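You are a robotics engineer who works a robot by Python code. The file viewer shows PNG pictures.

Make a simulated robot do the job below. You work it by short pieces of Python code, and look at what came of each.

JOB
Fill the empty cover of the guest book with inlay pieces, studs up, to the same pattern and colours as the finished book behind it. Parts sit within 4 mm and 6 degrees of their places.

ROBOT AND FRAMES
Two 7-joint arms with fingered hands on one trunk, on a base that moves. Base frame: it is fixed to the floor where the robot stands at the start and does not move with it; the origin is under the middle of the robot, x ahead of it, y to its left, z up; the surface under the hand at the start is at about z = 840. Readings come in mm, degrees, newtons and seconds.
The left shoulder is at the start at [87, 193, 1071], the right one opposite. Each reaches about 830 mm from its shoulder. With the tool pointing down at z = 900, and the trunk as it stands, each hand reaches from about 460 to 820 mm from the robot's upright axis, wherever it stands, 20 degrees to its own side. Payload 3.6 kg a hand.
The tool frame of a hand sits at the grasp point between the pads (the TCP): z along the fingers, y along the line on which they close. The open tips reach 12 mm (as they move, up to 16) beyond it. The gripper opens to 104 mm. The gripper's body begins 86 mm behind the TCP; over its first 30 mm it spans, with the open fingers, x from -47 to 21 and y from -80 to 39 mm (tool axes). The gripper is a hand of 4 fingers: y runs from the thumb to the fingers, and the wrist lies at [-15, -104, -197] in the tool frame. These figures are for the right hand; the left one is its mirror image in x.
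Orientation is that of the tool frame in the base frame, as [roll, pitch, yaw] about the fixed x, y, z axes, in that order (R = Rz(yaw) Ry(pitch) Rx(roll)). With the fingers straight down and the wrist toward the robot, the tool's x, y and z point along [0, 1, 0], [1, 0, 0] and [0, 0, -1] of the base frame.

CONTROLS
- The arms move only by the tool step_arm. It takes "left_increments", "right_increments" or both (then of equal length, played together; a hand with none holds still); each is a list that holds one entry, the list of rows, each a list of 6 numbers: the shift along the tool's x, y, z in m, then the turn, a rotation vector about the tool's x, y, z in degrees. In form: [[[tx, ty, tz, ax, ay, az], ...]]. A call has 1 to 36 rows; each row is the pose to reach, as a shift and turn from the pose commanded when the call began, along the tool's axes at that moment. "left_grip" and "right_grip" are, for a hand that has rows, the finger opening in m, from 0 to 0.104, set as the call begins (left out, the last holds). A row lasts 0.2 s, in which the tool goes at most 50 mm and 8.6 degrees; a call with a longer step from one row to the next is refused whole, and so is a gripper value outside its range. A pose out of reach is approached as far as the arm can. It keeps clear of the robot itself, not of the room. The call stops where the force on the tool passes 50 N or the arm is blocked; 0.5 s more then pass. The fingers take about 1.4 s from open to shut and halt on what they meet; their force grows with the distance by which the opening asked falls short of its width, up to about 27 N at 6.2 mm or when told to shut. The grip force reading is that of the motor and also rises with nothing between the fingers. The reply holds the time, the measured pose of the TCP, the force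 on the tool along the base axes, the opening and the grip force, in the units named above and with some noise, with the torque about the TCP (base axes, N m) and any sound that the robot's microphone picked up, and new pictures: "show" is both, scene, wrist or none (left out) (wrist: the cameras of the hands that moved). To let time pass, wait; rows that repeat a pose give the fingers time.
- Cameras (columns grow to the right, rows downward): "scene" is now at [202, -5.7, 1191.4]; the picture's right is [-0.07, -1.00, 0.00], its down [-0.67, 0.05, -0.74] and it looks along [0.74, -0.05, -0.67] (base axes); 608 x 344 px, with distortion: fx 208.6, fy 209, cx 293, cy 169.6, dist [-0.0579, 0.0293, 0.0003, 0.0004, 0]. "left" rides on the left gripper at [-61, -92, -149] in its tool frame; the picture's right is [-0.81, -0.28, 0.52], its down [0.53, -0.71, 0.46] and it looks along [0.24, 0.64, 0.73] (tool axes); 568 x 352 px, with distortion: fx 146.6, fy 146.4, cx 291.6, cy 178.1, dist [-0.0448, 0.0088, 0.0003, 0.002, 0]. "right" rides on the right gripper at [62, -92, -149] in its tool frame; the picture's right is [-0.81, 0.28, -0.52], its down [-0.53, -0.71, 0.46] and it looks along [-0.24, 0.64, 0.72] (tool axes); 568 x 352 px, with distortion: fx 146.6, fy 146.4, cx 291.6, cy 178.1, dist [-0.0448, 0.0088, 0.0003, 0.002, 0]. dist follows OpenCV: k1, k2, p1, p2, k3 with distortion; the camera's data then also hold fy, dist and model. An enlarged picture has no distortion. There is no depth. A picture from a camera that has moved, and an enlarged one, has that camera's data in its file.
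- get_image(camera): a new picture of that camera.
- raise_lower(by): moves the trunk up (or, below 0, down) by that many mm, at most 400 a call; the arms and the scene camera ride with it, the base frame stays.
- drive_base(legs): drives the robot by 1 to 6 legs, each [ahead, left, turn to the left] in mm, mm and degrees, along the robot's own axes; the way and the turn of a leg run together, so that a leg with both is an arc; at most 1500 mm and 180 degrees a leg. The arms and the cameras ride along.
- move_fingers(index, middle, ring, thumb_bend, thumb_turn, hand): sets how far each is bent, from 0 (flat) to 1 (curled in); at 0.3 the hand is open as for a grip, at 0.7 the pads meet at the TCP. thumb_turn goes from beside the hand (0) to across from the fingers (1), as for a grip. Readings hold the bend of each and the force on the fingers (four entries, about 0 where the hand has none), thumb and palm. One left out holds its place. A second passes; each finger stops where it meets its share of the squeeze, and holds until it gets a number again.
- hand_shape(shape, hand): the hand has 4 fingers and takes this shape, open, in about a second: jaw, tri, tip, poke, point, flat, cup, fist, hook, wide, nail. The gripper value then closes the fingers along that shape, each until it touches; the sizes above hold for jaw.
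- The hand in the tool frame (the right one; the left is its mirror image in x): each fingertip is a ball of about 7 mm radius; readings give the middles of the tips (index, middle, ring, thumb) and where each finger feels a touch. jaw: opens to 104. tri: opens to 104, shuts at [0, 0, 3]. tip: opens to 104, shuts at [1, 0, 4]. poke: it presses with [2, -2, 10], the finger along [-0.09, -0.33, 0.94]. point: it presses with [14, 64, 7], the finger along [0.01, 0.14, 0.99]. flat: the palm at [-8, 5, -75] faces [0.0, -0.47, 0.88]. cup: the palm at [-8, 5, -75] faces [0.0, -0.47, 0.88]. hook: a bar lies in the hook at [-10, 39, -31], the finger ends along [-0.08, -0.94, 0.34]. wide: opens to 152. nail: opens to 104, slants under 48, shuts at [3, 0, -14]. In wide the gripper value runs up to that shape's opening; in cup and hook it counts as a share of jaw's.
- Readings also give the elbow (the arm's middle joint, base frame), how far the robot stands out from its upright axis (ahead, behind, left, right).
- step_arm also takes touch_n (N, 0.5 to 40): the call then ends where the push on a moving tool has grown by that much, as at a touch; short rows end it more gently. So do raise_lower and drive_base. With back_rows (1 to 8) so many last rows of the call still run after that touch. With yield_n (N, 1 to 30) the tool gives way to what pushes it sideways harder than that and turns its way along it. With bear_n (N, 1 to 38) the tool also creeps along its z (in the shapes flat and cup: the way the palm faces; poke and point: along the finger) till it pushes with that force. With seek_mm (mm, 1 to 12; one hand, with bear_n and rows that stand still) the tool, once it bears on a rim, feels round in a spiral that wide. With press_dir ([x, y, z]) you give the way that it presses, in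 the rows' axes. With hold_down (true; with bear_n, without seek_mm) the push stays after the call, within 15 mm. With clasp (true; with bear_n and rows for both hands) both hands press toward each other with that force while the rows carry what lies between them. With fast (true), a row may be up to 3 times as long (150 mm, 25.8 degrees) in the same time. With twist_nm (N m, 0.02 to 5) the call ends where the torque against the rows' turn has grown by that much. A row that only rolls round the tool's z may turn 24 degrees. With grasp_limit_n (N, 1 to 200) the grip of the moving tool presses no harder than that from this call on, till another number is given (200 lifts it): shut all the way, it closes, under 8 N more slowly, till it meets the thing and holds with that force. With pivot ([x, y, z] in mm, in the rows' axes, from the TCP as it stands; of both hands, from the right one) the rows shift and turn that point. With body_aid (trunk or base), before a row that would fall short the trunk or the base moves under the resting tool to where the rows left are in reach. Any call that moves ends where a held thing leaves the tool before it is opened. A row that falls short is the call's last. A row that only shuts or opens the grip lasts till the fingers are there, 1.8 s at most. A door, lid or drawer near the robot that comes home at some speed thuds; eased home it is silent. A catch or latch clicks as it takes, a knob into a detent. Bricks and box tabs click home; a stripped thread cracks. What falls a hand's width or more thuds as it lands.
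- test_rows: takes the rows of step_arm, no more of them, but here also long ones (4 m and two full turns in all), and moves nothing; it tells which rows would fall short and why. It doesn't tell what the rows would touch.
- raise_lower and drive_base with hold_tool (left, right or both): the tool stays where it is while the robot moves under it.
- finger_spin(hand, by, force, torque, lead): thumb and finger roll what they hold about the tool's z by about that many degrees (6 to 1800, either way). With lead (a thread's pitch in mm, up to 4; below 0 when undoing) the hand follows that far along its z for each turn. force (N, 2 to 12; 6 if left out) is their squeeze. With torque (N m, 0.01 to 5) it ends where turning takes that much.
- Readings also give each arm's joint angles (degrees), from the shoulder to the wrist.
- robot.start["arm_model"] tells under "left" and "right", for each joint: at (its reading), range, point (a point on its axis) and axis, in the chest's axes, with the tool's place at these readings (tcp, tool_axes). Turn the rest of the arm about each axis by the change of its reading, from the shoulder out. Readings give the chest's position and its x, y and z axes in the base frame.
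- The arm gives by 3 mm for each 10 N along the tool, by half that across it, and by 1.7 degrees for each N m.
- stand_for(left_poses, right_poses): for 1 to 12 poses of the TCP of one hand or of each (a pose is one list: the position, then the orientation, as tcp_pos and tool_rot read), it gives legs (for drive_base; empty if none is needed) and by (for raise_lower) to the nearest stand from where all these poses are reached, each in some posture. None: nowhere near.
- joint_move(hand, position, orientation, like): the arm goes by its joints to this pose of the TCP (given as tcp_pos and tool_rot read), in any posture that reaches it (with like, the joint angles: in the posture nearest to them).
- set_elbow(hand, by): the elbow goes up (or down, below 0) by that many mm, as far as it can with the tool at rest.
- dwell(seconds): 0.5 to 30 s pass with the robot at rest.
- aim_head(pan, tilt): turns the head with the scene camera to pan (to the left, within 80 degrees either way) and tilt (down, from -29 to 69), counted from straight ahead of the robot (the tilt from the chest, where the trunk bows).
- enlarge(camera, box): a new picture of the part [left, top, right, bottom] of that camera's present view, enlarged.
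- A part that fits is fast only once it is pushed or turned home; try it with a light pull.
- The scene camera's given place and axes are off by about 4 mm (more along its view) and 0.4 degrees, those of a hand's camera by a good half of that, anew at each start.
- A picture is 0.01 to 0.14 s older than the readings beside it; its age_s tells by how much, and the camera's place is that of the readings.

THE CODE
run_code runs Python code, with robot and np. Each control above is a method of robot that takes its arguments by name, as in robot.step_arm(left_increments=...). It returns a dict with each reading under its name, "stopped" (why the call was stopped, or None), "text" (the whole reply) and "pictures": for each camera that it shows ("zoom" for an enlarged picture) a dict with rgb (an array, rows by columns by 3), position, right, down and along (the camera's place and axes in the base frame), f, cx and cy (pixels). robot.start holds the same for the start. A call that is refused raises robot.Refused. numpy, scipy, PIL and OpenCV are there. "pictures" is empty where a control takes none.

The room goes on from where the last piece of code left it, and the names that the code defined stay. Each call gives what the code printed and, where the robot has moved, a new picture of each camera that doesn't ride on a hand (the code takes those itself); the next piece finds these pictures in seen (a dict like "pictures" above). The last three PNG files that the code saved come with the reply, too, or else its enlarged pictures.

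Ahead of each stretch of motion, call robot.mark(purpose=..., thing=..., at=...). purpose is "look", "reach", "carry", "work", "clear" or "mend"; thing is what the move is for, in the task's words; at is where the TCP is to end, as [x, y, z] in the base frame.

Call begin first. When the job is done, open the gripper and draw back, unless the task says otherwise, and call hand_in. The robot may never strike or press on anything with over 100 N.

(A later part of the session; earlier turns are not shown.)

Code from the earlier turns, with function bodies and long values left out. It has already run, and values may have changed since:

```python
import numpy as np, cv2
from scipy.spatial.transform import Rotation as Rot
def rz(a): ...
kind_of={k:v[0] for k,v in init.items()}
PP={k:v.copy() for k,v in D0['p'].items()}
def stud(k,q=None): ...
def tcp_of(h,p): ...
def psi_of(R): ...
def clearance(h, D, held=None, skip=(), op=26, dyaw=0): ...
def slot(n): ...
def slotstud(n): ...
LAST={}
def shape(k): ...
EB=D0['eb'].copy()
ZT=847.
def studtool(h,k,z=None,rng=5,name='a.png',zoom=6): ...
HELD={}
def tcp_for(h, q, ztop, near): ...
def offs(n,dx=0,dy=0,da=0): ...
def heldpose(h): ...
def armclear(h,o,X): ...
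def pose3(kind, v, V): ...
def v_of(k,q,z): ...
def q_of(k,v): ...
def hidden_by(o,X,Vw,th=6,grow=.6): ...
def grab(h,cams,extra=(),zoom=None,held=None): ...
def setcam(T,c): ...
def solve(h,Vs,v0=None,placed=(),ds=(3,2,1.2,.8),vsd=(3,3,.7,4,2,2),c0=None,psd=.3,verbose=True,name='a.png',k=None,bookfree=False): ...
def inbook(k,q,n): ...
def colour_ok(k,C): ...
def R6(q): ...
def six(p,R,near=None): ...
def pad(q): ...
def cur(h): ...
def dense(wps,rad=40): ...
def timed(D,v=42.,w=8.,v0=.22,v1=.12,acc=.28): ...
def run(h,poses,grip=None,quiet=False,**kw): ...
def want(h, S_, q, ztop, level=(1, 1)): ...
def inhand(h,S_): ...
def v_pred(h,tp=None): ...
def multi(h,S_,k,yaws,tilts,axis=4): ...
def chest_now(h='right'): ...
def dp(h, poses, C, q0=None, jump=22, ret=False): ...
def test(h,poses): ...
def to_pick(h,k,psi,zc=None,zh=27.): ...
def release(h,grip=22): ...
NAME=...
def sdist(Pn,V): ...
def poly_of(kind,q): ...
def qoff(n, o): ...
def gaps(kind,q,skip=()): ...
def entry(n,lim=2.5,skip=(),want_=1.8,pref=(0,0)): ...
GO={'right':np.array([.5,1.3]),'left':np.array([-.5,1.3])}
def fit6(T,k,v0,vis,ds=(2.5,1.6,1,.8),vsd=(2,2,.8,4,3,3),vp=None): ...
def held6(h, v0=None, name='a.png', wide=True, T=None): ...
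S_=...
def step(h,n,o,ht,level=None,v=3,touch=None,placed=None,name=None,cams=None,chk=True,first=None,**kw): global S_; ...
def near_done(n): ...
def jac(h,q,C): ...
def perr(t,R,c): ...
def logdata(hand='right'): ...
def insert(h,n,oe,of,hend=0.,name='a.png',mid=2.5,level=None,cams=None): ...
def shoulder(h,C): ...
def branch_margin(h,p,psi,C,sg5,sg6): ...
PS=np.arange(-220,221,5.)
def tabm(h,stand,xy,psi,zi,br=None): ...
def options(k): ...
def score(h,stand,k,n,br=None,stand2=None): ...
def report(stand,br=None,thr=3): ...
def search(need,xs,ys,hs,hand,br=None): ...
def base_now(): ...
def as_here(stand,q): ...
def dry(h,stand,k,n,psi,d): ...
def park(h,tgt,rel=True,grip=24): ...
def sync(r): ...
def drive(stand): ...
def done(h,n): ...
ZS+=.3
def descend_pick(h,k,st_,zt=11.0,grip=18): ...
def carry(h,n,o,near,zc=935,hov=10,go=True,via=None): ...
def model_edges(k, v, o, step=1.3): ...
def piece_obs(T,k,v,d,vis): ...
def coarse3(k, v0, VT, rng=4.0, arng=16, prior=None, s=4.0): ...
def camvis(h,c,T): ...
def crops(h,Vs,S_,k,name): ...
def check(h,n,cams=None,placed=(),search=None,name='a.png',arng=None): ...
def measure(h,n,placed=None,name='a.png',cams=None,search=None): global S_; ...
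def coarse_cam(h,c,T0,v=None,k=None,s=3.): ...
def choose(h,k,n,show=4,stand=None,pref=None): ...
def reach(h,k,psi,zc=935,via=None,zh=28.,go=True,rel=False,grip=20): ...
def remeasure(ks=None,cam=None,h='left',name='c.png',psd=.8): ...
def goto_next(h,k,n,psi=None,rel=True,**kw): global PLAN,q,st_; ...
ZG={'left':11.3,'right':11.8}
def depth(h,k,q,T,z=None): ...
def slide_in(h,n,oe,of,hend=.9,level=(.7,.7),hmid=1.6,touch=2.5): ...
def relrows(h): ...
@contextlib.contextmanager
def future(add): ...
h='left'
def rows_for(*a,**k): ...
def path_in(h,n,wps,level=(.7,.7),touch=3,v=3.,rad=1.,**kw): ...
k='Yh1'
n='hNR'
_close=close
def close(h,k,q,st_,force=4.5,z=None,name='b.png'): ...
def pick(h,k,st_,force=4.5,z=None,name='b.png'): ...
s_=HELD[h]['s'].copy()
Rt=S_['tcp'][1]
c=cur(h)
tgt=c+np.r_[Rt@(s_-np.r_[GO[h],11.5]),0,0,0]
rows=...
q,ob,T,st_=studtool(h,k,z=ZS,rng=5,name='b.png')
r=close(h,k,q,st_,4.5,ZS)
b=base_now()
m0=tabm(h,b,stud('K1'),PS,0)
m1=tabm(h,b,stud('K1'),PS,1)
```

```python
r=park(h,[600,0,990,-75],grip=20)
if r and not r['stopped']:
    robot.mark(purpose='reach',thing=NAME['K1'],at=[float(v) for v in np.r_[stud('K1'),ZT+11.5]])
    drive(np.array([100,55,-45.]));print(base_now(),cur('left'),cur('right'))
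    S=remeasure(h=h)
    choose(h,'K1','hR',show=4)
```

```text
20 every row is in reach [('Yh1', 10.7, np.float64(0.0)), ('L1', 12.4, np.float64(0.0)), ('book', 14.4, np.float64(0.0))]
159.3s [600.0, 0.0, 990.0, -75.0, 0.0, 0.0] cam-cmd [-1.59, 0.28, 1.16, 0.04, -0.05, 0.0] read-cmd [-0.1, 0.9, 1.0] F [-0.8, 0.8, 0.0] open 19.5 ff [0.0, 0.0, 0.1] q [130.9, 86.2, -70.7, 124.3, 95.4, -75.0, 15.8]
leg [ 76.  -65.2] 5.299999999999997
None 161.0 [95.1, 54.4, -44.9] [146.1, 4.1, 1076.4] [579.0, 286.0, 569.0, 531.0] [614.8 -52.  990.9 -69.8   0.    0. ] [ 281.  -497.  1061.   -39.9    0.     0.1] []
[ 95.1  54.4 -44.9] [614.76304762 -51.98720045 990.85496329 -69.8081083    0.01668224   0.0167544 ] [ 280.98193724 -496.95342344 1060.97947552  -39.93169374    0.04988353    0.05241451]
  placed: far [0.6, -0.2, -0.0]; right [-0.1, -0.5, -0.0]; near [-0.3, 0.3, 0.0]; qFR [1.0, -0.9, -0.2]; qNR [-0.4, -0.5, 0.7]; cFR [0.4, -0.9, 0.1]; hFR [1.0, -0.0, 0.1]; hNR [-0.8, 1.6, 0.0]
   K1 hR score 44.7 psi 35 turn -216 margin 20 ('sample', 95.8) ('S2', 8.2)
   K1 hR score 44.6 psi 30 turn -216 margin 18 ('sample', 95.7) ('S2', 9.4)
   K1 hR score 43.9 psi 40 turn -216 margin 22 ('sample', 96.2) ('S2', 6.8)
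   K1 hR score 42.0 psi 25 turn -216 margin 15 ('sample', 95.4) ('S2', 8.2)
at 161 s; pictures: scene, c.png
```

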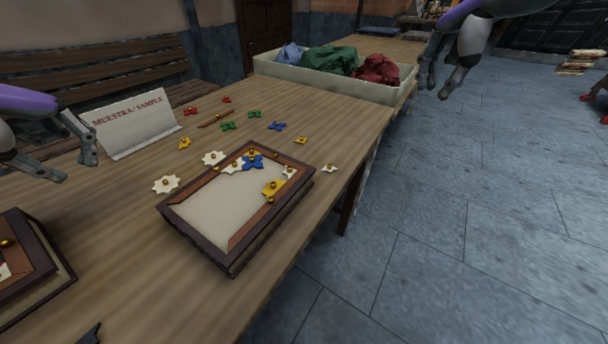

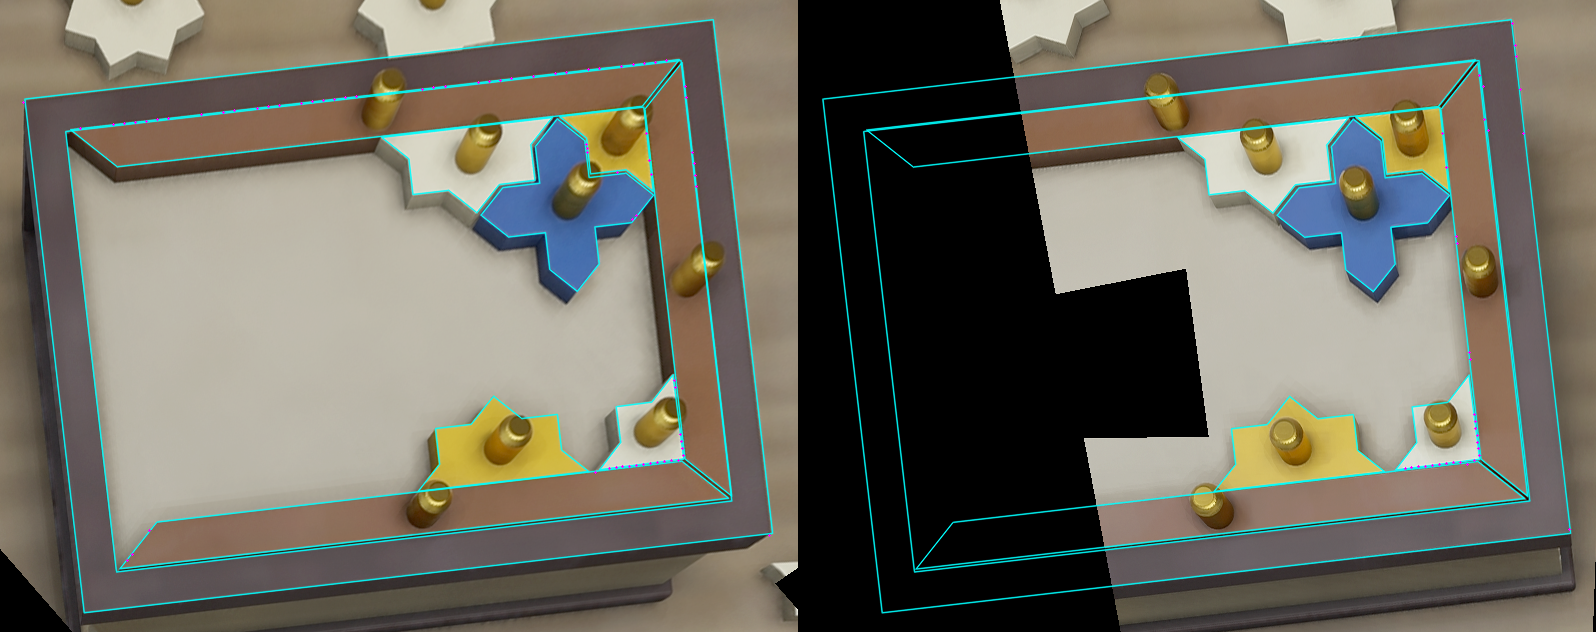

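```python
k='K1';n='hR'
print(dry(h,base_now(),k,n,33,-216))
ok=goto_next(h,k,n,psi=33,rel=False,zc=950);print(ok,PLAN)
o_=entry(n)
```

```text
every row is in reach
   K1 hR score 44.7 psi 35 turn -216 margin 20 ('sample', 95.8) ('S2', 8.2)
   K1 hR score 44.6 psi 30 turn -216 margin 18 ('sample', 95.7) ('S2', 9.4)
   K1 hR score 43.9 psi 40 turn -216 margin 22 ('sample', 96.2) ('S2', 6.8)
reach K1 18 rows [('sample', 52.8), ('Yx', 94.8), ('book', 103.5)] every row is in reach
165.0s [892.1, 317.9, 875.0, 33.0, 0.0, 0.0] cam-cmd [0.17, 0.88, -0.95, -0.29, 0.18, 0.02] read-cmd [0.7, 0.6, -0.8] F [-0.5, -0.2, 0.3] open 19.5 ff [0.0, 0.0, 0.0] q [111.4, 95.0, -76.6, 70.5, 59.8, -69.5, 59.0]
K1 [882.53 324.71 312.5 ] d [-1.6  -1.95  0.13] stud in tool [-1.51 -3.03 27.04] frac 0.87 n 78 mean -0.11
  placed: far [0.6, -0.1, -0.1]; right [-0.1, -0.4, -0.0]; near [-0.3, 0.4, 0.0]; qFR [1.0, -0.8, -0.2]; qNR [-0.4, -0.5, 0.7]; cFR [0.4, -0.8, 0.0]; hFR [0.9, 0.0, 0.0]; hNR [-0.8, 1.6, -0.0]
True ('K1', 'hR', 33, -216)
entry hR [-0.02 -0.61 -0.03] {'wall': 16.29, 'S2': 0.37, 'Yq1': 2.38, 'Wq1': 1.73, 'B1': 0.37}
at 165 s; pictures: scene, b.png, c.png
```

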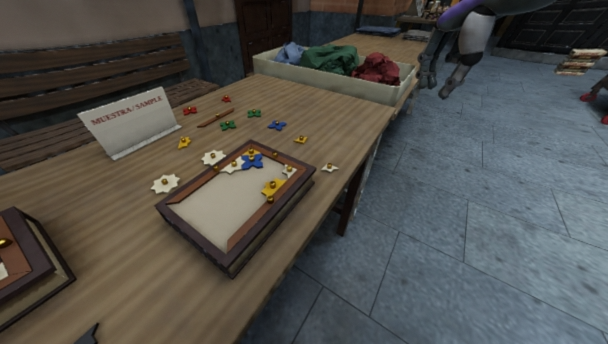

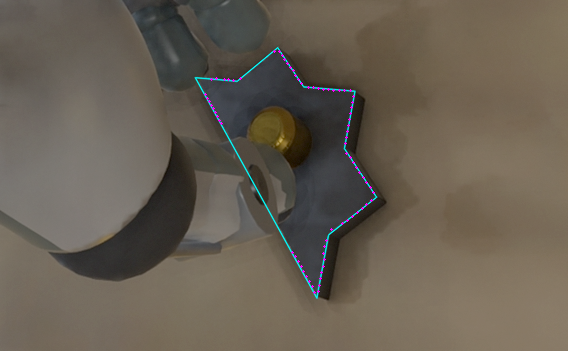

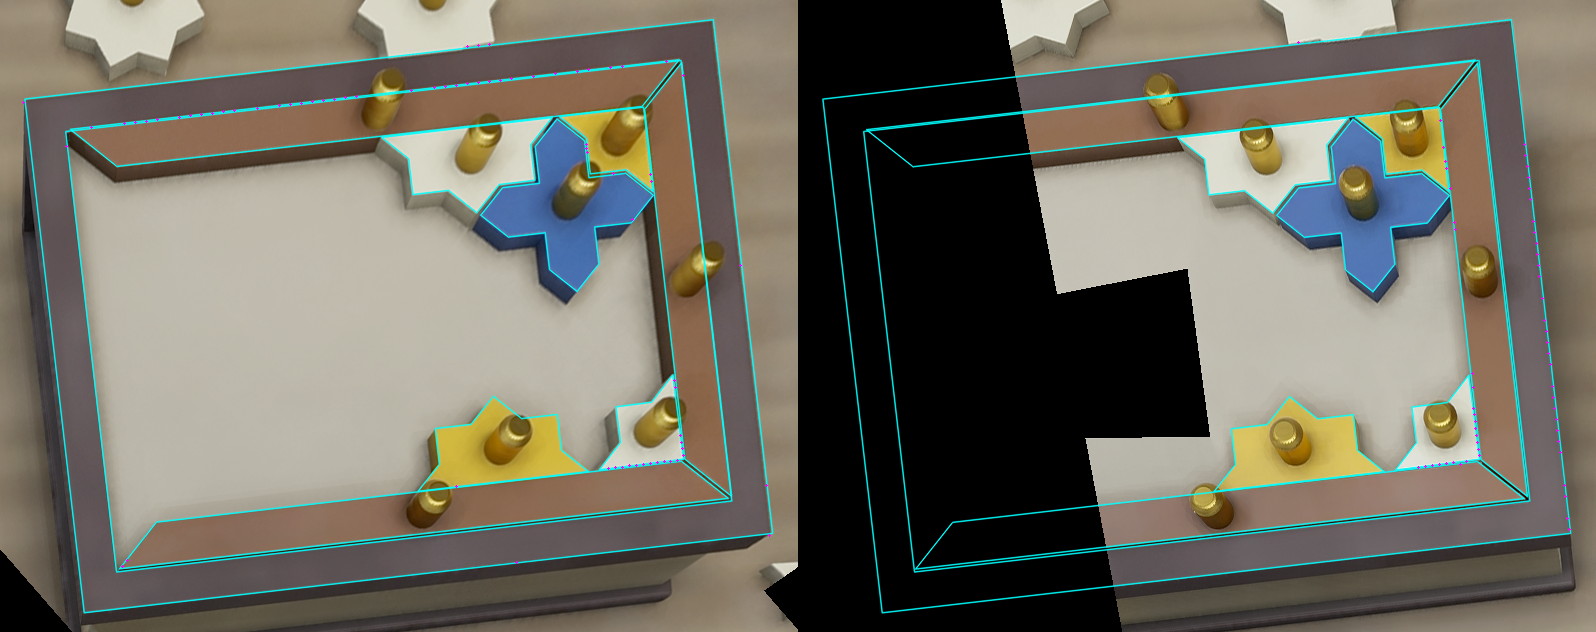

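```python
def tvec(tb): return np.r_[rz(EB[2])[:2,:2]@np.asarray(tb,float),0]
def Rv(v): return Rot.from_rotvec(np.radians(v)).as_matrix()
def want2(h,S,q,ztop,tb=(0,0),lev=1.):
    k=HELD[h]['k'];v=S['v'];per={'star':45,'cross':90}.get(kind_of[k],360);yaw=v[3]+(q[2]-v[3]+per/2)%per-per/2
    Rp=pose3(kind_of[k],v,shape(k))[1];tt=tvec(tb);tt=np.r_[v[4:],0]+lev*(tt-np.r_[v[4:],0]);Rd=pose3(kind_of[k],np.r_[v[:3],yaw,tt[:2]],shape(k))[1];dR=Rd@Rp.T;t,R=S['tcp']
    t2=np.r_[stud(k,q),ztop]+dR@(t-v[:3]);c=cur(h)
    return six(c[:3]+t2-t,dR@R6(c),c[3])
def carry(h,n,o,near,zc=935,hov=10,go=True,via=None,tb=None):
    k=HELD[h]['k'];c=cur(h);tg=pad(tcp_for(h,qoff(n,o),ZS+hov,near));pre=[c+[0,0,dz,0,0,0] for dz in(.8,2,5)];c=pre[-1]
    if tb is not None:
        s=np.r_[stud(k,qoff(n,o)),ZS+hov];Q=Rv(tvec(tb));tg=six(s+Q@(tg[:3]-s),Q@R6(tg),tg[3])
    W=[c,np.r_[c[:2],zc,c[3:]]];rad=[(min(30,zc-c[2]-12),35)]
    for v in via or []: W.append(v);rad.append((80,80))
    D=dense(W+[np.r_[tg[:2],zc,tg[3:]],tg],rad+[(30,8)]);rows=pre+list(timed(D,v=38,v0=.15));cl=clearance(h,D,held=k,op=4,dyaw=HELD[h]['dyaw'])
    parts=[rows] if len(rows)<=36 else [rows[:len(rows)-36],rows[len(rows)-36:]] if len(rows)<=40 else [rows[:len(rows)//2],rows[len(rows)//2:]];tt=test(h,rows[::-1][::2][::-1] if len(rows)>36 else rows)
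    print('carry',k,n,tg.round(1),len(rows),'rows',{a:[x[:2] for x in b] for a,b in cl.items()},tt)
    if go and tt.startswith('every') and cl['hand'][0][1]>1.5 and cl['piece'][0][1]>2:
        robot.mark(purpose='carry',thing=NAME[k],at=[float(v) for v in tg[:3]-[0,0,hov]])
        for p_ in parts:
            r=run(h,p_)
            if r['stopped']: return None
        return r
    print('NOT MOVED')
def path_in(h,n,wps,lev=.75,touch=3,v=3.,w=2.,rad=1.,**kw):
    # waypoints: dx, dy, dyaw, height[, tilt about book x, y]
    P=[cur(h)]+[want2(h,S_,qoff(n,np.array(p[:3],float)),ZS+p[3],p[4:6] if len(p)>4 else (0,0),1. if len(p)>4 else lev) for p in wps];rows=timed(dense(P,rad),v=v,w=w,v0=.8,v1=.35,acc=.4)
    print('  move',(P[-1]-P[0]).round(2).tolist(),len(rows),'rows');r=run(h,rows,touch_n=touch);measure(h,n,**kw);return r
def tiltb(): return (S_['v'][4:]@rz(EB[2])[:2,:2]).round(2)
r=pick(h,k,st_)
if r:
    o_=np.array([-2.,.2,0]);carry(h,n,o_,PLAN[2]+PLAN[3],zc=946,hov=11.5,tb=(7,0),go=False)
```

```text
166.5s [889.5, 314.8, 859.0, 32.9, 0.1, 0.0] cam-cmd [-0.86, -0.07, 0.55, -0.1, 0.2, 0.04] read-cmd [-0.7, 0.3, -0.8] F [0.6, 0.8, -0.1] open 17.8 ff [0.0, 0.0, 0.0] q [109.6, 95.5, -78.3, 72.3, 60.1, -67.4, 62.0]
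K1 [883.94 323.75 305.55] d [ 1.42 -0.96 -6.95] stud in tool [-1.68  1.51 12.54] frac 0.54 n 22 mean 0.03
  z cam 12.5 read 11.5 vision 12.7 (13) -> 12.4
167.0s [889.5, 314.8, 857.9, 32.9, 0.1, 0.0] cam-cmd [-0.93, -0.23, 1.14, -0.1, 0.18, -0.01] read-cmd [-0.7, 0.1, -0.1] F [-0.3, 0.4, 1.5] open 17.8 ff [0.1, 0.0, 1.3] q [109.6, 95.5, -78.3, 72.3, 60.1, -67.3, 62.1] | left_touch: [None, None, None, [0.0, -20.2, 11.7]]
K1 [883.69 323.65 305.92] d [-0.25 -0.1   0.37] stud in tool [-1.52  1.45 12.04] frac 0.64 n 25 mean 0.01
167.9s [889.5, 314.8, 857.9, 32.9, 0.1, 0.0] cam-cmd [-1.06, -1.04, 1.18, -0.13, 0.14, -0.02] read-cmd [-0.6, -1.2, 0.8] F [-0.7, -1.2, 4.4] open 3.1 ff [0.6, 0.5, 4.6] q [109.6, 95.5, -78.2, 72.3, 60.2, -67.4, 61.9] | left_mean force: [0.03, -0.41, 2.55] | left_touch: [[-3.6, 8.0, 4.2], [5.4, 9.0, 3.9], None, [-2.1, -8.4, 10.5]]
held K1 [-1.19  1.55 11.3 ] -86.88
  in hand K1 [ 0.94  3.52 11.14] dyaw -79.28 normal in tool [ 1.3 -0.2] fit 33/38
DOUBTFUL GRIP
at 168 s; pictures: scene, b.png
```

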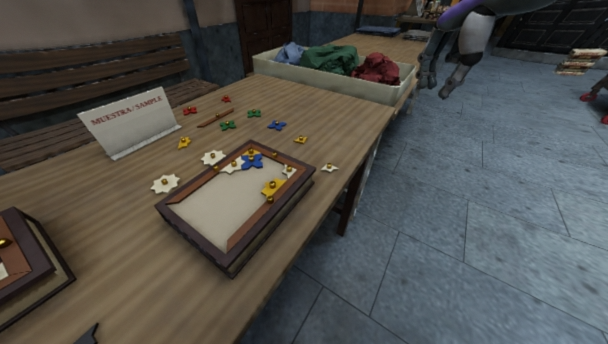

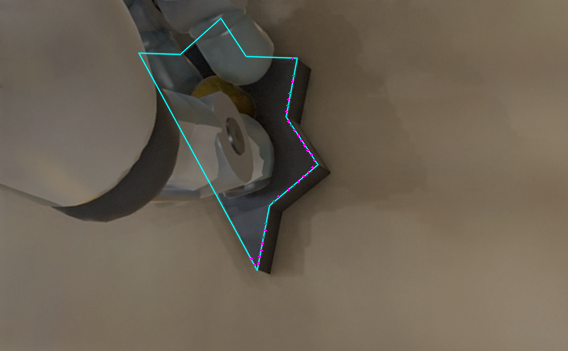

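```python
c=cur(h);r=run(h,[c+[0,0,.6,0,0,0],c+[0,0,1.1,0,0,0]]);print(r[h+'_fingertips'])
HELD[h]['s']=np.array([.5,2.,11.5]);HELD[h]['dyaw']=-79.3;Rt=tcp_of(h,LAST[h][1])[1];HELD[h]['R']=Rt.T@rz(psi_of(Rt)-79.3)
v,fr=held6(h,name='b.png')
```

```text
168.6s [889.5, 314.8, 859.0, 32.9, 0.1, 0.0] cam-cmd [-0.96, -0.73, 0.19, -0.12, 0.26, -0.02] read-cmd [-0.5, -0.9, -0.2] F [-0.2, -0.1, -0.1] open 4.3 ff [2.3, 2.9, 4.2] q [109.6, 95.6, -78.2, 72.4, 60.0, -67.5, 62.0] | left_touch: [[-3.8, 6.1, 4.2], [5.9, 8.2, 3.2], None, [0.2, -2.4, 4.2]]
[[-9.0, 8.1, 4.3], [10.0, 11.9, 3.4], [24.9, -5.8, -61.9], [0.0, -8.0, 2.1]]
  in hand K1 [ 1.72  3.21 11.17] dyaw -76.81 normal in tool [ 1.1 -0.4] fit 30/38
at 169 s; pictures: scene, b.png
```

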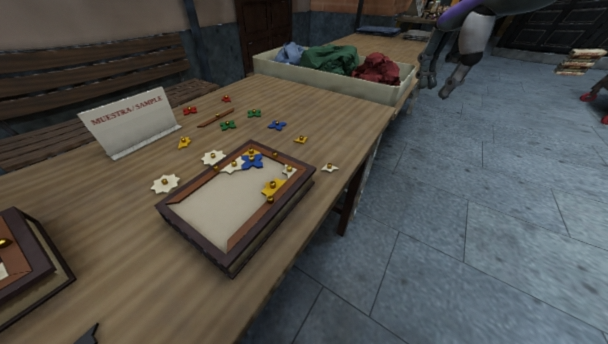

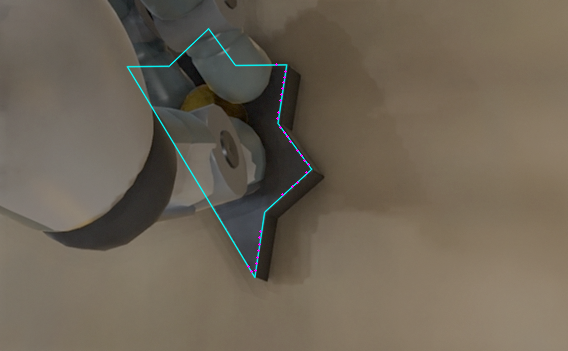

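```python
o_=np.array([-2.,.2,0]);r=carry(h,n,o_,PLAN[2]+PLAN[3],zc=946,hov=12,tb=(7,0))
if r: measure(h,n,search=True);print(tiltb())
```

```text
carry K1 hR [ 500.5 -323.1  914.4 -186.6    7.     0.8] 37 rows {'hand': [('S2', 6.6), ('book', 12.5), ('B1', 19.0)], 'piece': [('S2', 2.6), ('book', 5.9), ('B1', 6.1)]} every row is in reach
169.1s [889.5, 314.8, 859.8, 32.9, 0.1, 0.0] cam-cmd [-0.94, -0.77, -0.53, -0.11, 0.24, -0.03] read-cmd [-0.5, -0.9, -0.8] F [-0.4, -0.2, -0.6] open 4.2 ff [2.5, 3.0, 4.4] q [109.6, 95.6, -78.2, 72.4, 60.0, -67.5, 62.0] | left_touch: [[-4.4, 7.1, 3.8], [6.3, 7.5, 4.1], None, [-0.3, -2.6, 3.8]]
176.8s [500.5, -323.1, 914.4, -186.6, 7.0, 0.8] cam-cmd [1.57, -3.53, 1.15, 0.06, -0.07, -0.15] read-cmd [1.1, -1.0, -0.0] F [0.3, -0.1, -0.1] open 4.9 ff [2.7, 2.8, 3.9] q [128.1, 1.7, -85.2, 31.2, 123.6, -113.0, -100.5] | left_touch: [[-3.6, 6.7, 4.4], [6.0, 7.7, 3.0], None, [0.3, -2.9, 3.3]]
  fit scene 76/109 right 50/59 sd [0.21, 0.22, 0.23, 0.58, 0.69, 0.46] in tool [2.04, 5.73, 10.83] -76.71 tcp-cmd [0.87, -1.17, 0.56]
  => off [-3.33 -1.87  0.21] height 13.16 tilt [5.79 0.78]
  gaps {'S2': -1.02, 'Yq1': 5.73, 'Wq1': 0.13, 'B1': 1.54} neighbours moved {}
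[5.84 0.11]
at 177 s; pictures: scene, a.png
```

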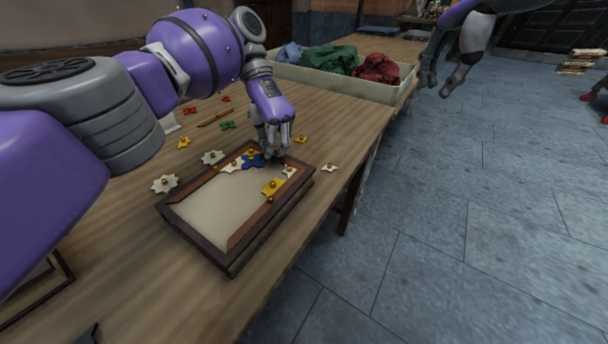

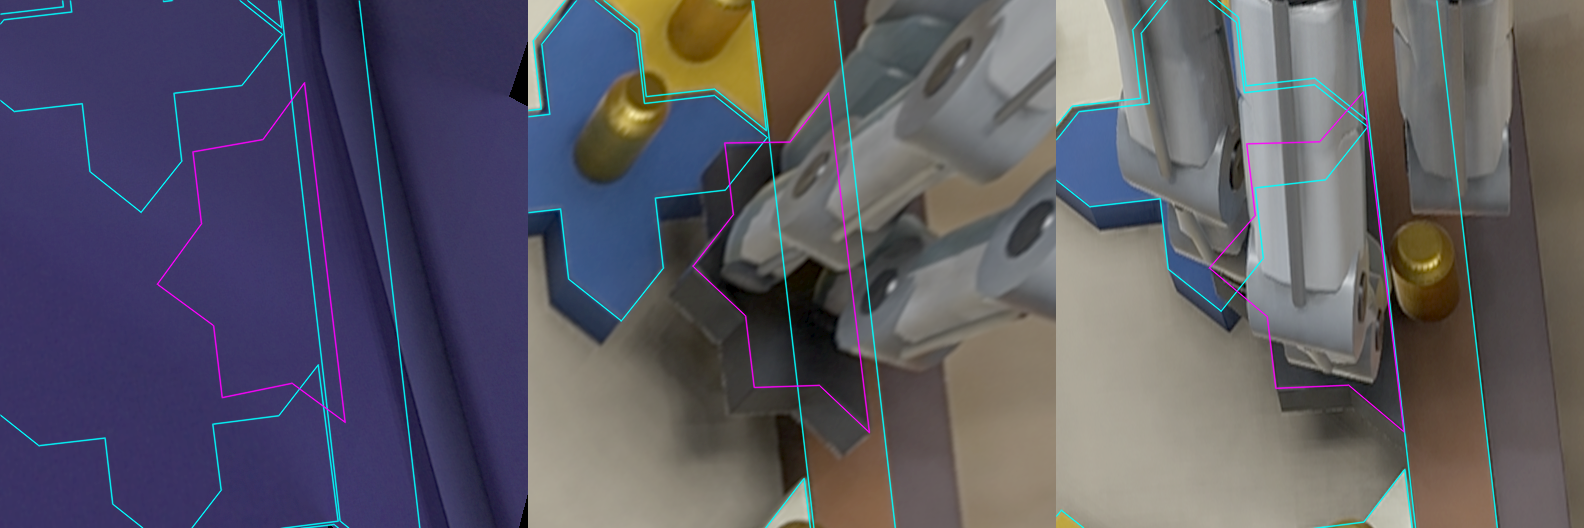

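```python
BLIND={'left'};_camvis=camvis
def camvis(h,c,T):
    if c in BLIND: return lambda X:np.zeros(len(X),bool)
    return _camvis(h,c,T)
measure(h,n,search=True)
path_in(h,n,[(-2.,.4,0,11,6.3,0),(-2.,.4,0,8.3,6.5,0)],v=2.6,touch=2.5);print(tiltb())
```

```text
fit scene 81/109 right 46/59 sd [0.21, 0.22, 0.23, 0.57, 0.68, 0.44] in tool [0.66, 6.48, 10.96] -76.51 tcp-cmd [1.01, -2.56, 0.91]
  => off [-3.76 -1.77  0.45] height 13.56 tilt [5.47 0.13]
  gaps {'S2': -1.05, 'Wq1': -0.13, 'B1': 1.35} neighbours moved {}
  move [1.61, 2.12, -5.37, -0.45, 0.99, 0.61] 4 rows
178.0s [502.7, -322.0, 909.3, -187.0, 7.9, 1.4] cam-cmd [0.95, -0.62, 0.58, 0.41, -0.3, -0.03] read-cmd [0.8, -0.7, 0.0] F [0.2, 0.4, 0.1] open 4.9 ff [2.7, 2.8, 3.8] q [127.4, 1.0, -85.3, 29.0, 123.2, -114.0, -101.7] | left_touch: [[-4.0, 6.6, 4.0], [6.2, 8.9, 3.2], None, [0.3, -3.0, 3.3]]
  fit scene 81/104 right 52/60 sd [0.2, 0.22, 0.23, 0.6, 0.74, 0.45] in tool [2.1, 5.55, 10.9] -76.48 tcp-cmd [0.95, -0.62, 0.58]
  => off [-1.29  0.65  0.46] height 7.80 tilt [5.51 0.74]
  gaps {'S2': 1.36, 'Yq1': 3.91, 'Wq1': 0.8, 'B1': -1.07} neighbours moved {}
[5.56 0.1 ]
at 178 s; pictures: scene, a.png
```

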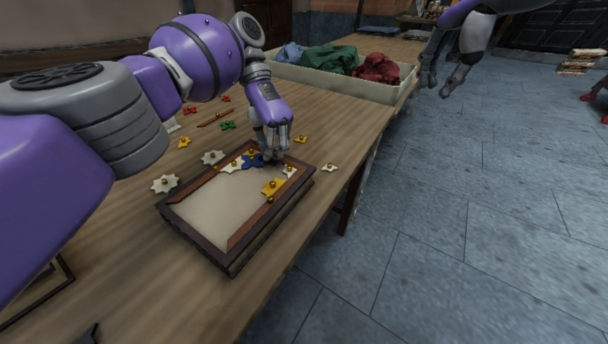

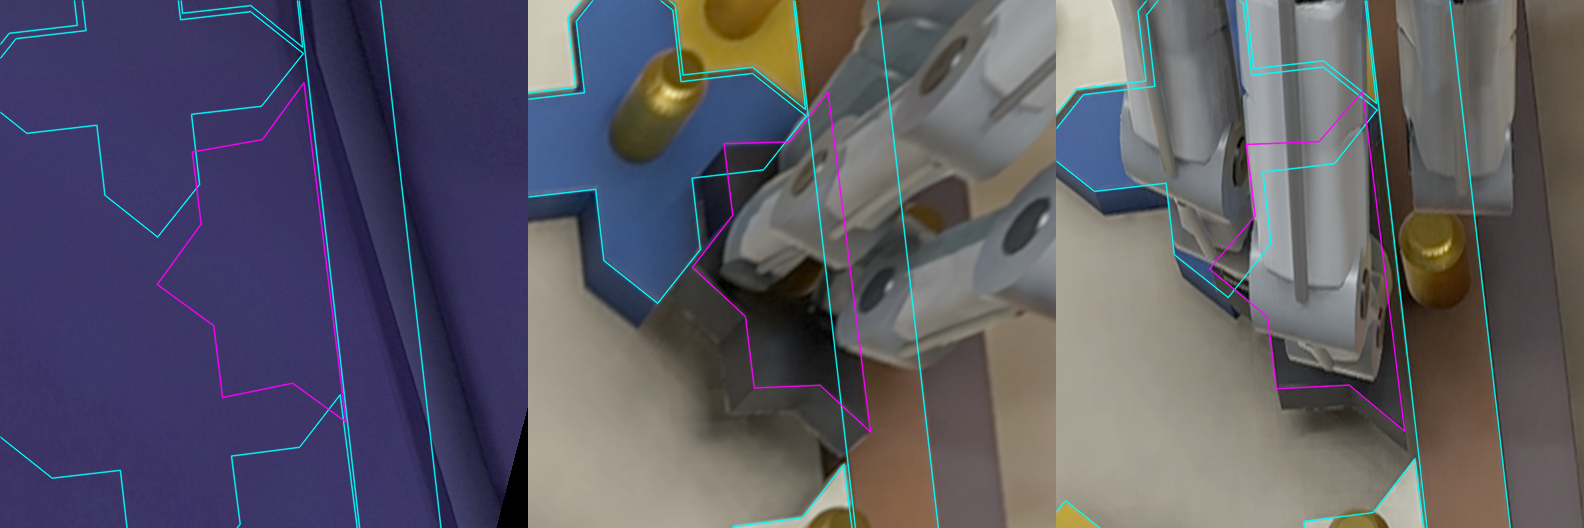

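```python
t_=tiltb()
path_in(h,n,[(-1.7,-.1,.1,7.3,*t_),(-1.6,-.3,0,5.7,*t_),(-.7,-2.2,0,5.5,*t_)],v=1.6,touch=3.,rad=.5);print(tiltb())
```

```text
move [0.92, -2.81, -2.31, -0.46, 0.0, -0.02] 4 rows
179.1s [503.6, -324.8, 907.0, -187.5, 7.9, 1.4] cam-cmd [-0.4, -0.16, 1.23, 0.46, 0.07, 0.4] read-cmd [-1.2, -0.3, 0.1] F [0.4, 1.2, 0.5] open 4.9 ff [3.2, 2.6, 3.9] q [127.4, -2.5, -85.8, 22.1, 122.3, -116.2, -105.3] | left_touch: [[-4.5, 5.5, 4.3], [6.0, 8.1, 2.3], None, [-0.1, -2.8, 4.1]]
  fit scene 76/98 right 43/56 sd [0.22, 0.22, 0.24, 0.6, 0.79, 0.45] in tool [1.9, 4.79, 10.94] -76.73 tcp-cmd [-0.4, -0.16, 1.23]
  => off [-1.27 -1.5  -0.17] height 6.15 tilt [7.49 0.85]
  gaps {'S2': -0.6, 'Yq1': 3.76, 'Wq1': 1.13, 'B1': 1.28} neighbours moved {}
[ 7.54 -0.02]
at 179 s; pictures: scene, a.png
```

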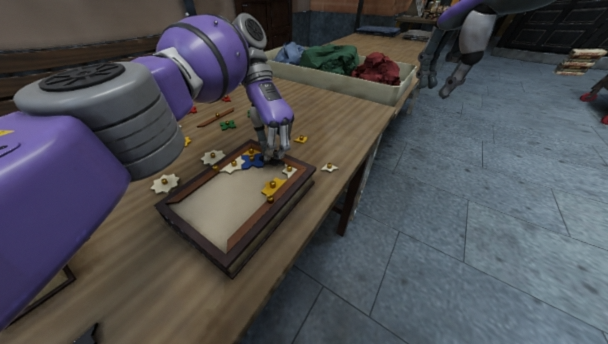

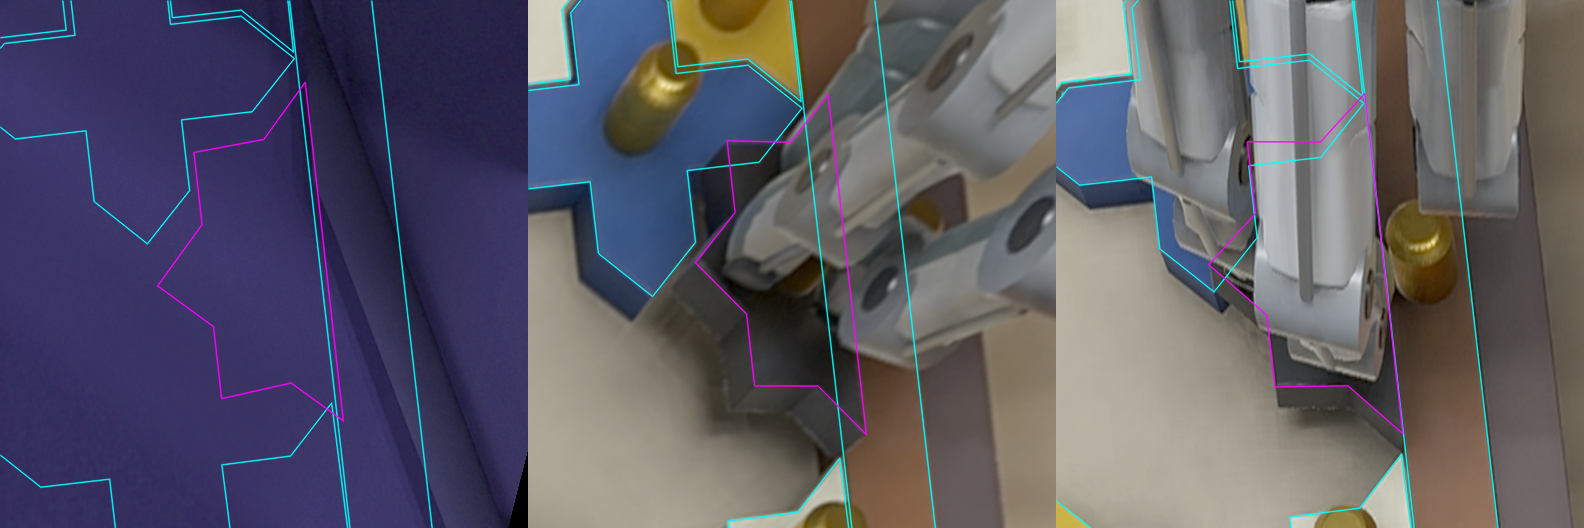

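```python
path_in(h,n,[(-1.,-1.8,0,4.,6.5,0),(.2,-1.4,0,2.5,3,0),(.9,-1.1,0,1.2,1.,0)],v=1.8,w=1.6,touch=3.5,rad=.6);print(tiltb())
```

```text
move [1.97, 1.9, -4.92, 0.15, -6.5, -0.73] 6 rows
181.2s [505.5, -322.9, 902.0, -187.3, 1.4, 0.6] cam-cmd [2.64, -1.37, 1.39, -0.11, -1.56, 0.09] read-cmd [1.3, 0.1, 1.3] F [0.6, 1.0, 0.9] open 1.4 ff [3.3, 3.2, 4.2] q [128.1, 8.4, -88.6, 42.2, 127.7, -105.4, -101.6] | left_touch: [[-3.6, 5.8, 3.7], [6.0, 8.5, 4.6], None, [0.1, -1.7, 4.0]] | stopped in row 6 (left hand): the force on the tool changed by as much as was asked; the commanded pose now lies on the row's line, as far along as the tool got
  fit scene 37/67 right 24/28 sd [0.27, 0.25, 0.32, 0.65, 1.16, 0.52] in tool [-0.05, 7.57, 11.76] -75.87 tcp-cmd [2.64, -1.37, 1.39]
  => off [ 0.94 -0.6   0.11] height 1.78 tilt [1.57 0.01]
  gaps {'S2': 0.31, 'Yq1': 1.41, 'Wq1': 2.71, 'B1': 0.01} neighbours moved {}
[ 1.56 -0.17]
at 181 s; pictures: scene, a.png
```

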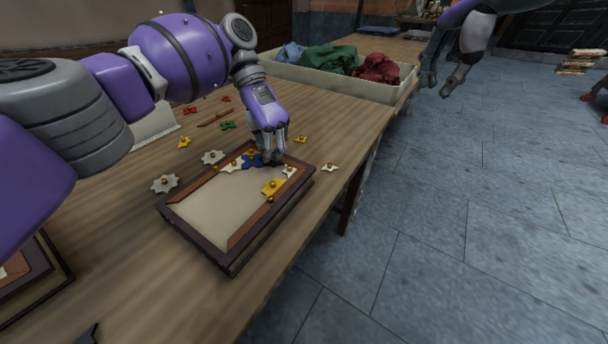

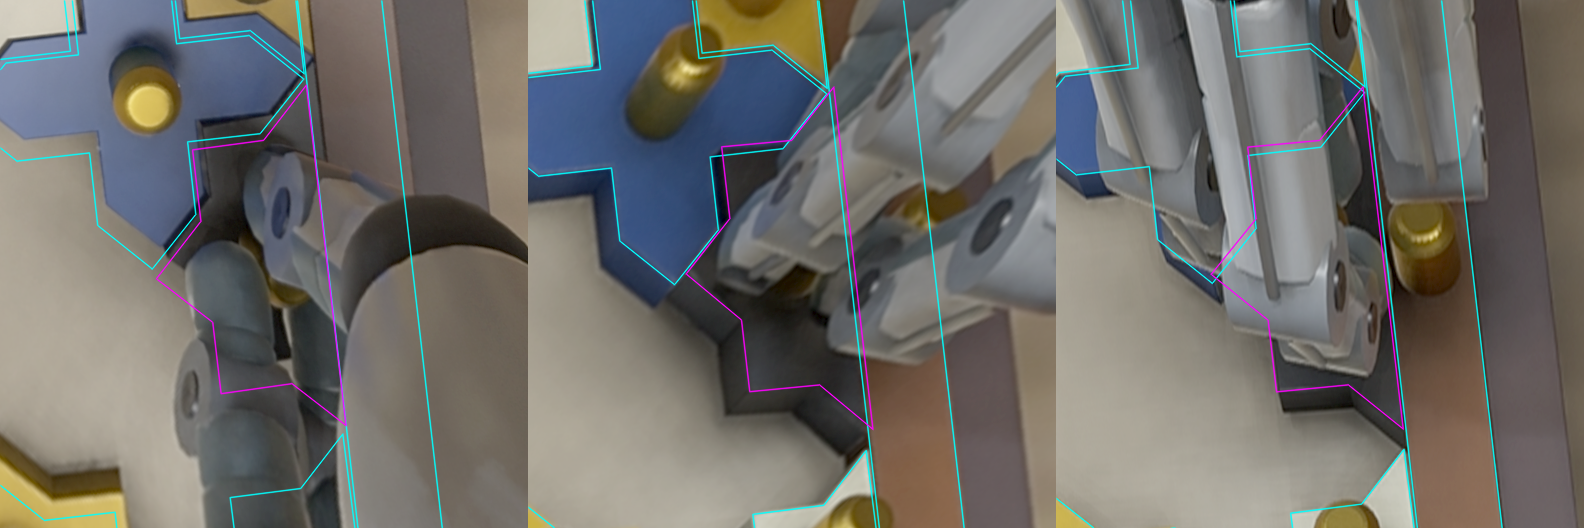

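```python
BLIND=set();HELD[h]['s']=np.array([1.7,4.,11.3]);measure(h,n,search=True);print(tiltb(),LAST[h][0][h+'_finger forces'],LAST[h][0][h+'_opening'])
done(h,n)
RS=[('S1','left'),('R1','cNR'),('Yh2','hFL'),('G1','cFM'),('G2','cNM')]
for st in[(145,-520,53),(145,-480,45),(140,-440,35),(150,-560,60),(130,-400,25)]:
    st=np.array(st,float);print(st,[(k_,np.round(score('right',st,k_,n_),0).tolist()) for k_,n_ in RS])
```

```text
fit left 30/40 scene 47/68 right 24/29 sd [0.12, 0.12, 0.13, 0.28, 0.58, 0.41] in tool [0.89, 3.05, 11.59] -75.8 tcp-cmd [-1.48, 0.04, 0.76]
  => off [ 1.18 -0.75  0.3 ] height 1.21 tilt [3.08 0.1 ]
  gaps {'S2': 0.04, 'Yq1': 1.13, 'Wq1': 3.04, 'B1': -0.17} neighbours moved {}
[ 3.07 -0.25] [3.3, 3.2, 0.1, 0.0, 4.2, 0.1] 1.4
[ 145. -520.   53.] [('S1', [22.0, 5.0, 90.0]), ('R1', [23.0, -35.0, -105.0]), ('Yh2', [15.0, 45.0, -49.0]), ('G1', [20.0, -40.0, -103.0]), ('G2', [23.0, -50.0, -88.0])]
[ 145. -480.   45.] [('S1', [18.0, 10.0, 90.0]), ('R1', [23.0, -35.0, -105.0]), ('Yh2', [13.0, 30.0, -49.0]), ('G1', [20.0, -40.0, -103.0]), ('G2', [23.0, -50.0, -88.0])]
[ 140. -440.   35.] [('S1', [15.0, 5.0, 90.0]), ('R1', [21.0, -30.0, -105.0]), ('Yh2', [10.0, 25.0, -49.0]), ('G1', [18.0, -40.0, -103.0]), ('G2', [22.0, -55.0, -88.0])]
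[ 150. -560.   60.] [('S1', [27.0, 5.0, 90.0]), ('R1', [23.0, -35.0, -105.0]), ('Yh2', [16.0, 60.0, -49.0]), ('G1', [20.0, -40.0, -103.0]), ('G2', [21.0, -45.0, -88.0])]
[ 130. -400.   25.] [('S1', [14.0, 5.0, 90.0]), ('R1', [13.0, -5.0, -105.0]), ('Yh2', [5.0, 20.0, -49.0]), ('G1', [17.0, -50.0, -103.0]), ('G2', [18.0, -55.0, -88.0])]
at 181 s; pictures: a.png
```

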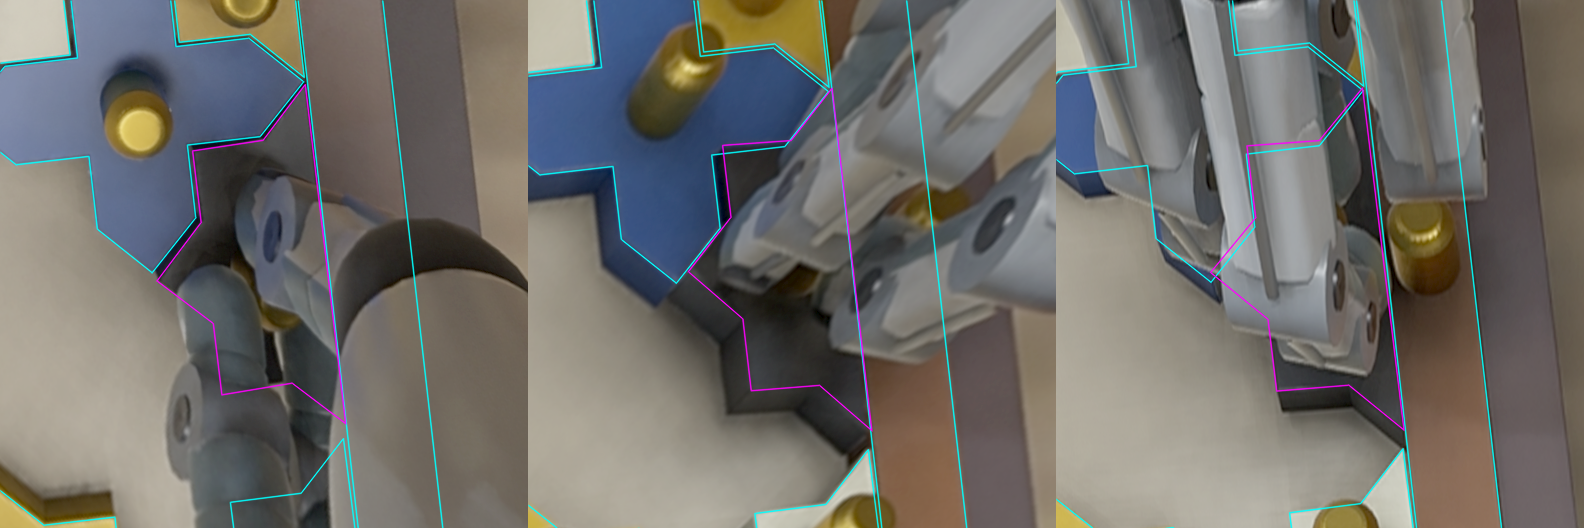

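```python
ST=np.array([148,-540,56.])
fut={}
for k_,n_ in RS:
    with future(fut): a,d=choose('right',k_,n_,show=3,stand=ST,pref=20)
    print('   dry',dry('right',ST,k_,n_,a,d));fut[k_]=n_
tg=as_here(ST,np.array([350,50,1060,0.]));print(tg,test('left',list(timed(dense([cur('left'),cur('left')+[0,0,40,0,0,0],tg],30)))))
```

```text
S1 left score 53.0 psi 10 turn 90 margin 20 ('G1', 26.7) ('L2', 82.0)
   S1 left score 52.9 psi 5 turn 90 margin 25 ('G1', 25.4) ('L1', 82.3)
   S1 left score 52.7 psi 0 turn 90 margin 24 ('G1', 24.6) ('L1', 80.2)
   dry every row is in reach
   R1 cNR score 34.6 psi -35 turn -15 margin 7 ('sign', 11.9) ('K1', 4.0)
   R1 cNR score 32.6 psi -30 turn -15 margin 6 ('sign', 12.0) ('K1', 3.8)
   R1 cNR score 31.4 psi -40 turn -15 margin 9 ('sign', 8.3) ('Yh1', 4.3)
   dry every row is in reach
   Yh2 hFL score 50.8 psi 45 turn -49 margin 15 ('signfoot', 40.9) ('L2', 7.2)
   Yh2 hFL score 50.8 psi 50 turn -49 margin 15 ('sign', 40.9) ('L2', 8.6)
   Yh2 hFL score 50.7 psi 55 turn -49 margin 15 ('sign', 40.4) ('L2', 10.2)
   dry every row is in reach
   G1 cFM score 46.3 psi -130 turn -13 margin 13 ('sign', 51.4) ('Yh2', 7.8)
   G1 cFM score 45.9 psi 20 turn -13 margin 7 ('G2', 83.4) ('L2', 7.7)
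   G1 cFM score 45.7 psi 15 turn -13 margin 9 ('G2', 82.6) ('L2', 6.5)
   dry every row is in reach
   G2 cNM score 48.1 psi -40 turn 2 margin 11 ('B2', 71.8) ('L1', 15.4)
   G2 cNM score 48.0 psi -45 turn 2 margin 11 ('B2', 74.7) ('Yh1', 14.3)
   G2 cNM score 47.8 psi -50 turn 2 margin 11 ('B2', 77.7) ('Yh1', 12.9)
   dry right hand would fall short: row 2, 3, 4, 6, 7 (row 2: joint 1, 6 at its end (1 is at the shoulder); short by 58.0 mm and 20.0 degrees; another posture of the arm reaches the last pose; with body_aid the robot looks for a place from which the rows are in reach)
[ 636.25836101 -255.82197133 1060.         -100.9           0.            0.        ] every row is in reach
at 181 s; pictures: scene
```

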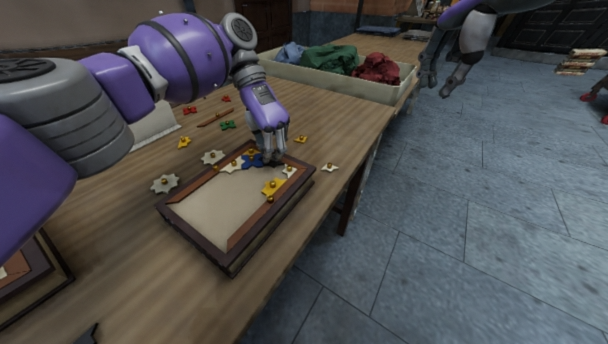

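```python
def choose(h,k,n,show=4,stand=None,pref=None,mt=200,br=(0,1)):
    b=base_now() if stand is None else stand;per={'star':45,'cross':90}.get(kind_of[k],360);d0=(slot(n)[2]-PP[k][2]+per/2)%per-per/2;out=[];now=cur(h)[3] if pref is None else pref
    mp=np.minimum(tabm(h,b,stud(k),PS,0),tabm(h,b,stud(k),PS,1));cp={};c2s={}
    for d in [d0+per*i for i in range(-5,6) if abs(d0+per*i)<=(230 if per==360 else mt)]:
        m=np.minimum(mp,tabm(h,b,slotstud(n),PS+d,1))
        for a,mm in zip(PS,m):
            if mm<3: continue
            if a not in cp: cp[a]=clearance(h,[np.r_[stud(k),ZT+11,a]],skip=[k],op=22)['hand'][0]
            key=round(a+d)
            if key not in c2s: c2s[key]=[x for x in clearance(h,[np.r_[slotstud(n),ZS+11.5,a+d]],skip=[k],op=16)['hand'] if x[0]!='book'][0]
            c2=c2s[key]
            out.append((min(mm,18)+min(cp[a][1],20)*1.+min(c2[1],7)*3-.035*abs(a-now)-.04*abs(d),a,round(d),round(mm),cp[a][:2],c2[:2]))
    out.sort(key=lambda o:-o[0])
    for o in out[:show]: print('  ',k,n,'score %.1f psi %d turn %d margin %d'%o[:4],o[4],o[5])
    return out[0][1],out[0][2]
for ST in[np.array([148,-540,56.]),np.array([135,-560,50.]),np.array([150,-600,55.])]:
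    fut={};print(ST)
    for k_,n_ in RS:
        with future(fut): a,d=choose('right',k_,n_,show=2,stand=ST,pref=10)
        print('   dry',dry('right',ST,k_,n_,a,d)[:90]);fut[k_]=n_
```

```text
[ 148. -540.   56.]
   S1 left score 55.4 psi 10 turn 90 margin 20 ('G1', 26.7) ('L2', 82.0)
   S1 left score 55.2 psi 5 turn 90 margin 25 ('G1', 25.4) ('L1', 82.3)
   dry every row is in reach
   R1 cNR score 32.0 psi 30 turn -105 margin 12 ('sign', 62.4) ('Wq1', 1.6)
   R1 cNR score 29.8 psi 35 turn -105 margin 7 ('signfoot', 68.5) ('Wq1', 2.8)
   dry every row is in reach
   Yh2 hFL score 52.5 psi 45 turn -49 margin 15 ('signfoot', 40.9) ('L2', 7.2)
   Yh2 hFL score 52.5 psi 50 turn -49 margin 15 ('sign', 40.9) ('L2', 8.6)
   dry every row is in reach
   G1 cFM score 53.1 psi -40 turn -103 margin 20 ('G2', 66.3) ('Yh2', 7.8)
   G1 cFM score 51.5 psi -35 turn -103 margin 19 ('G2', 66.6) ('Yh2', 6.4)
   dry every row is in reach
   G2 cNM score 50.4 psi -40 turn 2 margin 11 ('B2', 71.8) ('L1', 15.4)
   G2 cNM score 50.3 psi -45 turn 2 margin 11 ('B2', 74.7) ('Yh1', 14.3)
   dry right hand would fall short: row 2, 3, 4, 6, 7 (row 2: joint 1, 6 at its end (1 is at the 
[ 135. -560.   50.]
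   S1 left score 55.2 psi 5 turn 90 margin 25 ('G1', 25.4) ('L1', 82.3)
   S1 left score 55.0 psi 0 turn 90 margin 28 ('G1', 24.6) ('L1', 80.2)
   dry every row is in reach
   R1 cNR score 31.8 psi -15 turn -15 margin 5 ('sign', 12.6) ('K1', 5.3)
   R1 cNR score 30.9 psi -20 turn -15 margin 7 ('sign', 12.5) ('K1', 4.4)
   dry every row is in reach
   Yh2 hFL score 55.7 psi 50 turn -49 margin 18 ('sign', 40.9) ('L2', 8.6)
   Yh2 hFL score 55.5 psi 55 turn -49 margin 19 ('sign', 40.4) ('L2', 10.2)
   dry every row is in reach
   G1 cFM score 53.7 psi 20 turn -13 margin 14 ('G2', 83.4) ('L2', 7.7)
   G1 cFM score 52.8 psi 15 turn -13 margin 14 ('G2', 82.6) ('L2', 6.5)
   dry every row is in reach
   G2 cNM score 49.2 psi 10 turn 92 margin 12 ('B2', 61.8) ('Yh1', 11.7)
   G2 cNM score 49.2 psi -20 turn 2 margin 9 ('B2', 63.2) ('L1', 8.2)
   dry every row is in reach
[ 150. -600.   55.]
   S1 left score 55.4 psi 10 turn 90 margin 18 ('G1', 26.7) ('L2', 82.0)
   S1 left score 55.2 psi 5 turn 90 margin 26 ('G1', 25.4) ('L1', 82.3)
   dry every row is in reach
   R1 cNR score 40.1 psi -10 turn -15 margin 8 ('sign', 14.0) ('K1', 6.5)
   R1 cNR score 37.6 psi -5 turn -15 margin 6 ('sign', 16.4) ('K1', 5.4)
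   dry every row is in reach
   Yh2 hFL score 55.5 psi 55 turn -49 margin 19 ('sign', 40.4) ('L2', 10.2)
   Yh2 hFL score 55.3 psi 50 turn -49 margin 18 ('sign', 40.9) ('L2', 8.6)
   dry every row is in reach
   G1 cFM score 56.0 psi 20 turn -13 margin 16 ('G2', 83.4) ('L2', 7.7)
   G1 cFM score 55.1 psi 25 turn -13 margin 16 ('G2', 81.2) ('L2', 6.6)
   dry every row is in reach
   G2 cNM score 52.4 psi 10 turn 92 margin 15 ('B2', 61.8) ('Yh1', 11.7)
   G2 cNM score 50.3 psi -15 turn 2 margin 11 ('B2', 62.0) ('L1', 6.8)
   dry every row is in reach
at 181 s; pictures: scene
```

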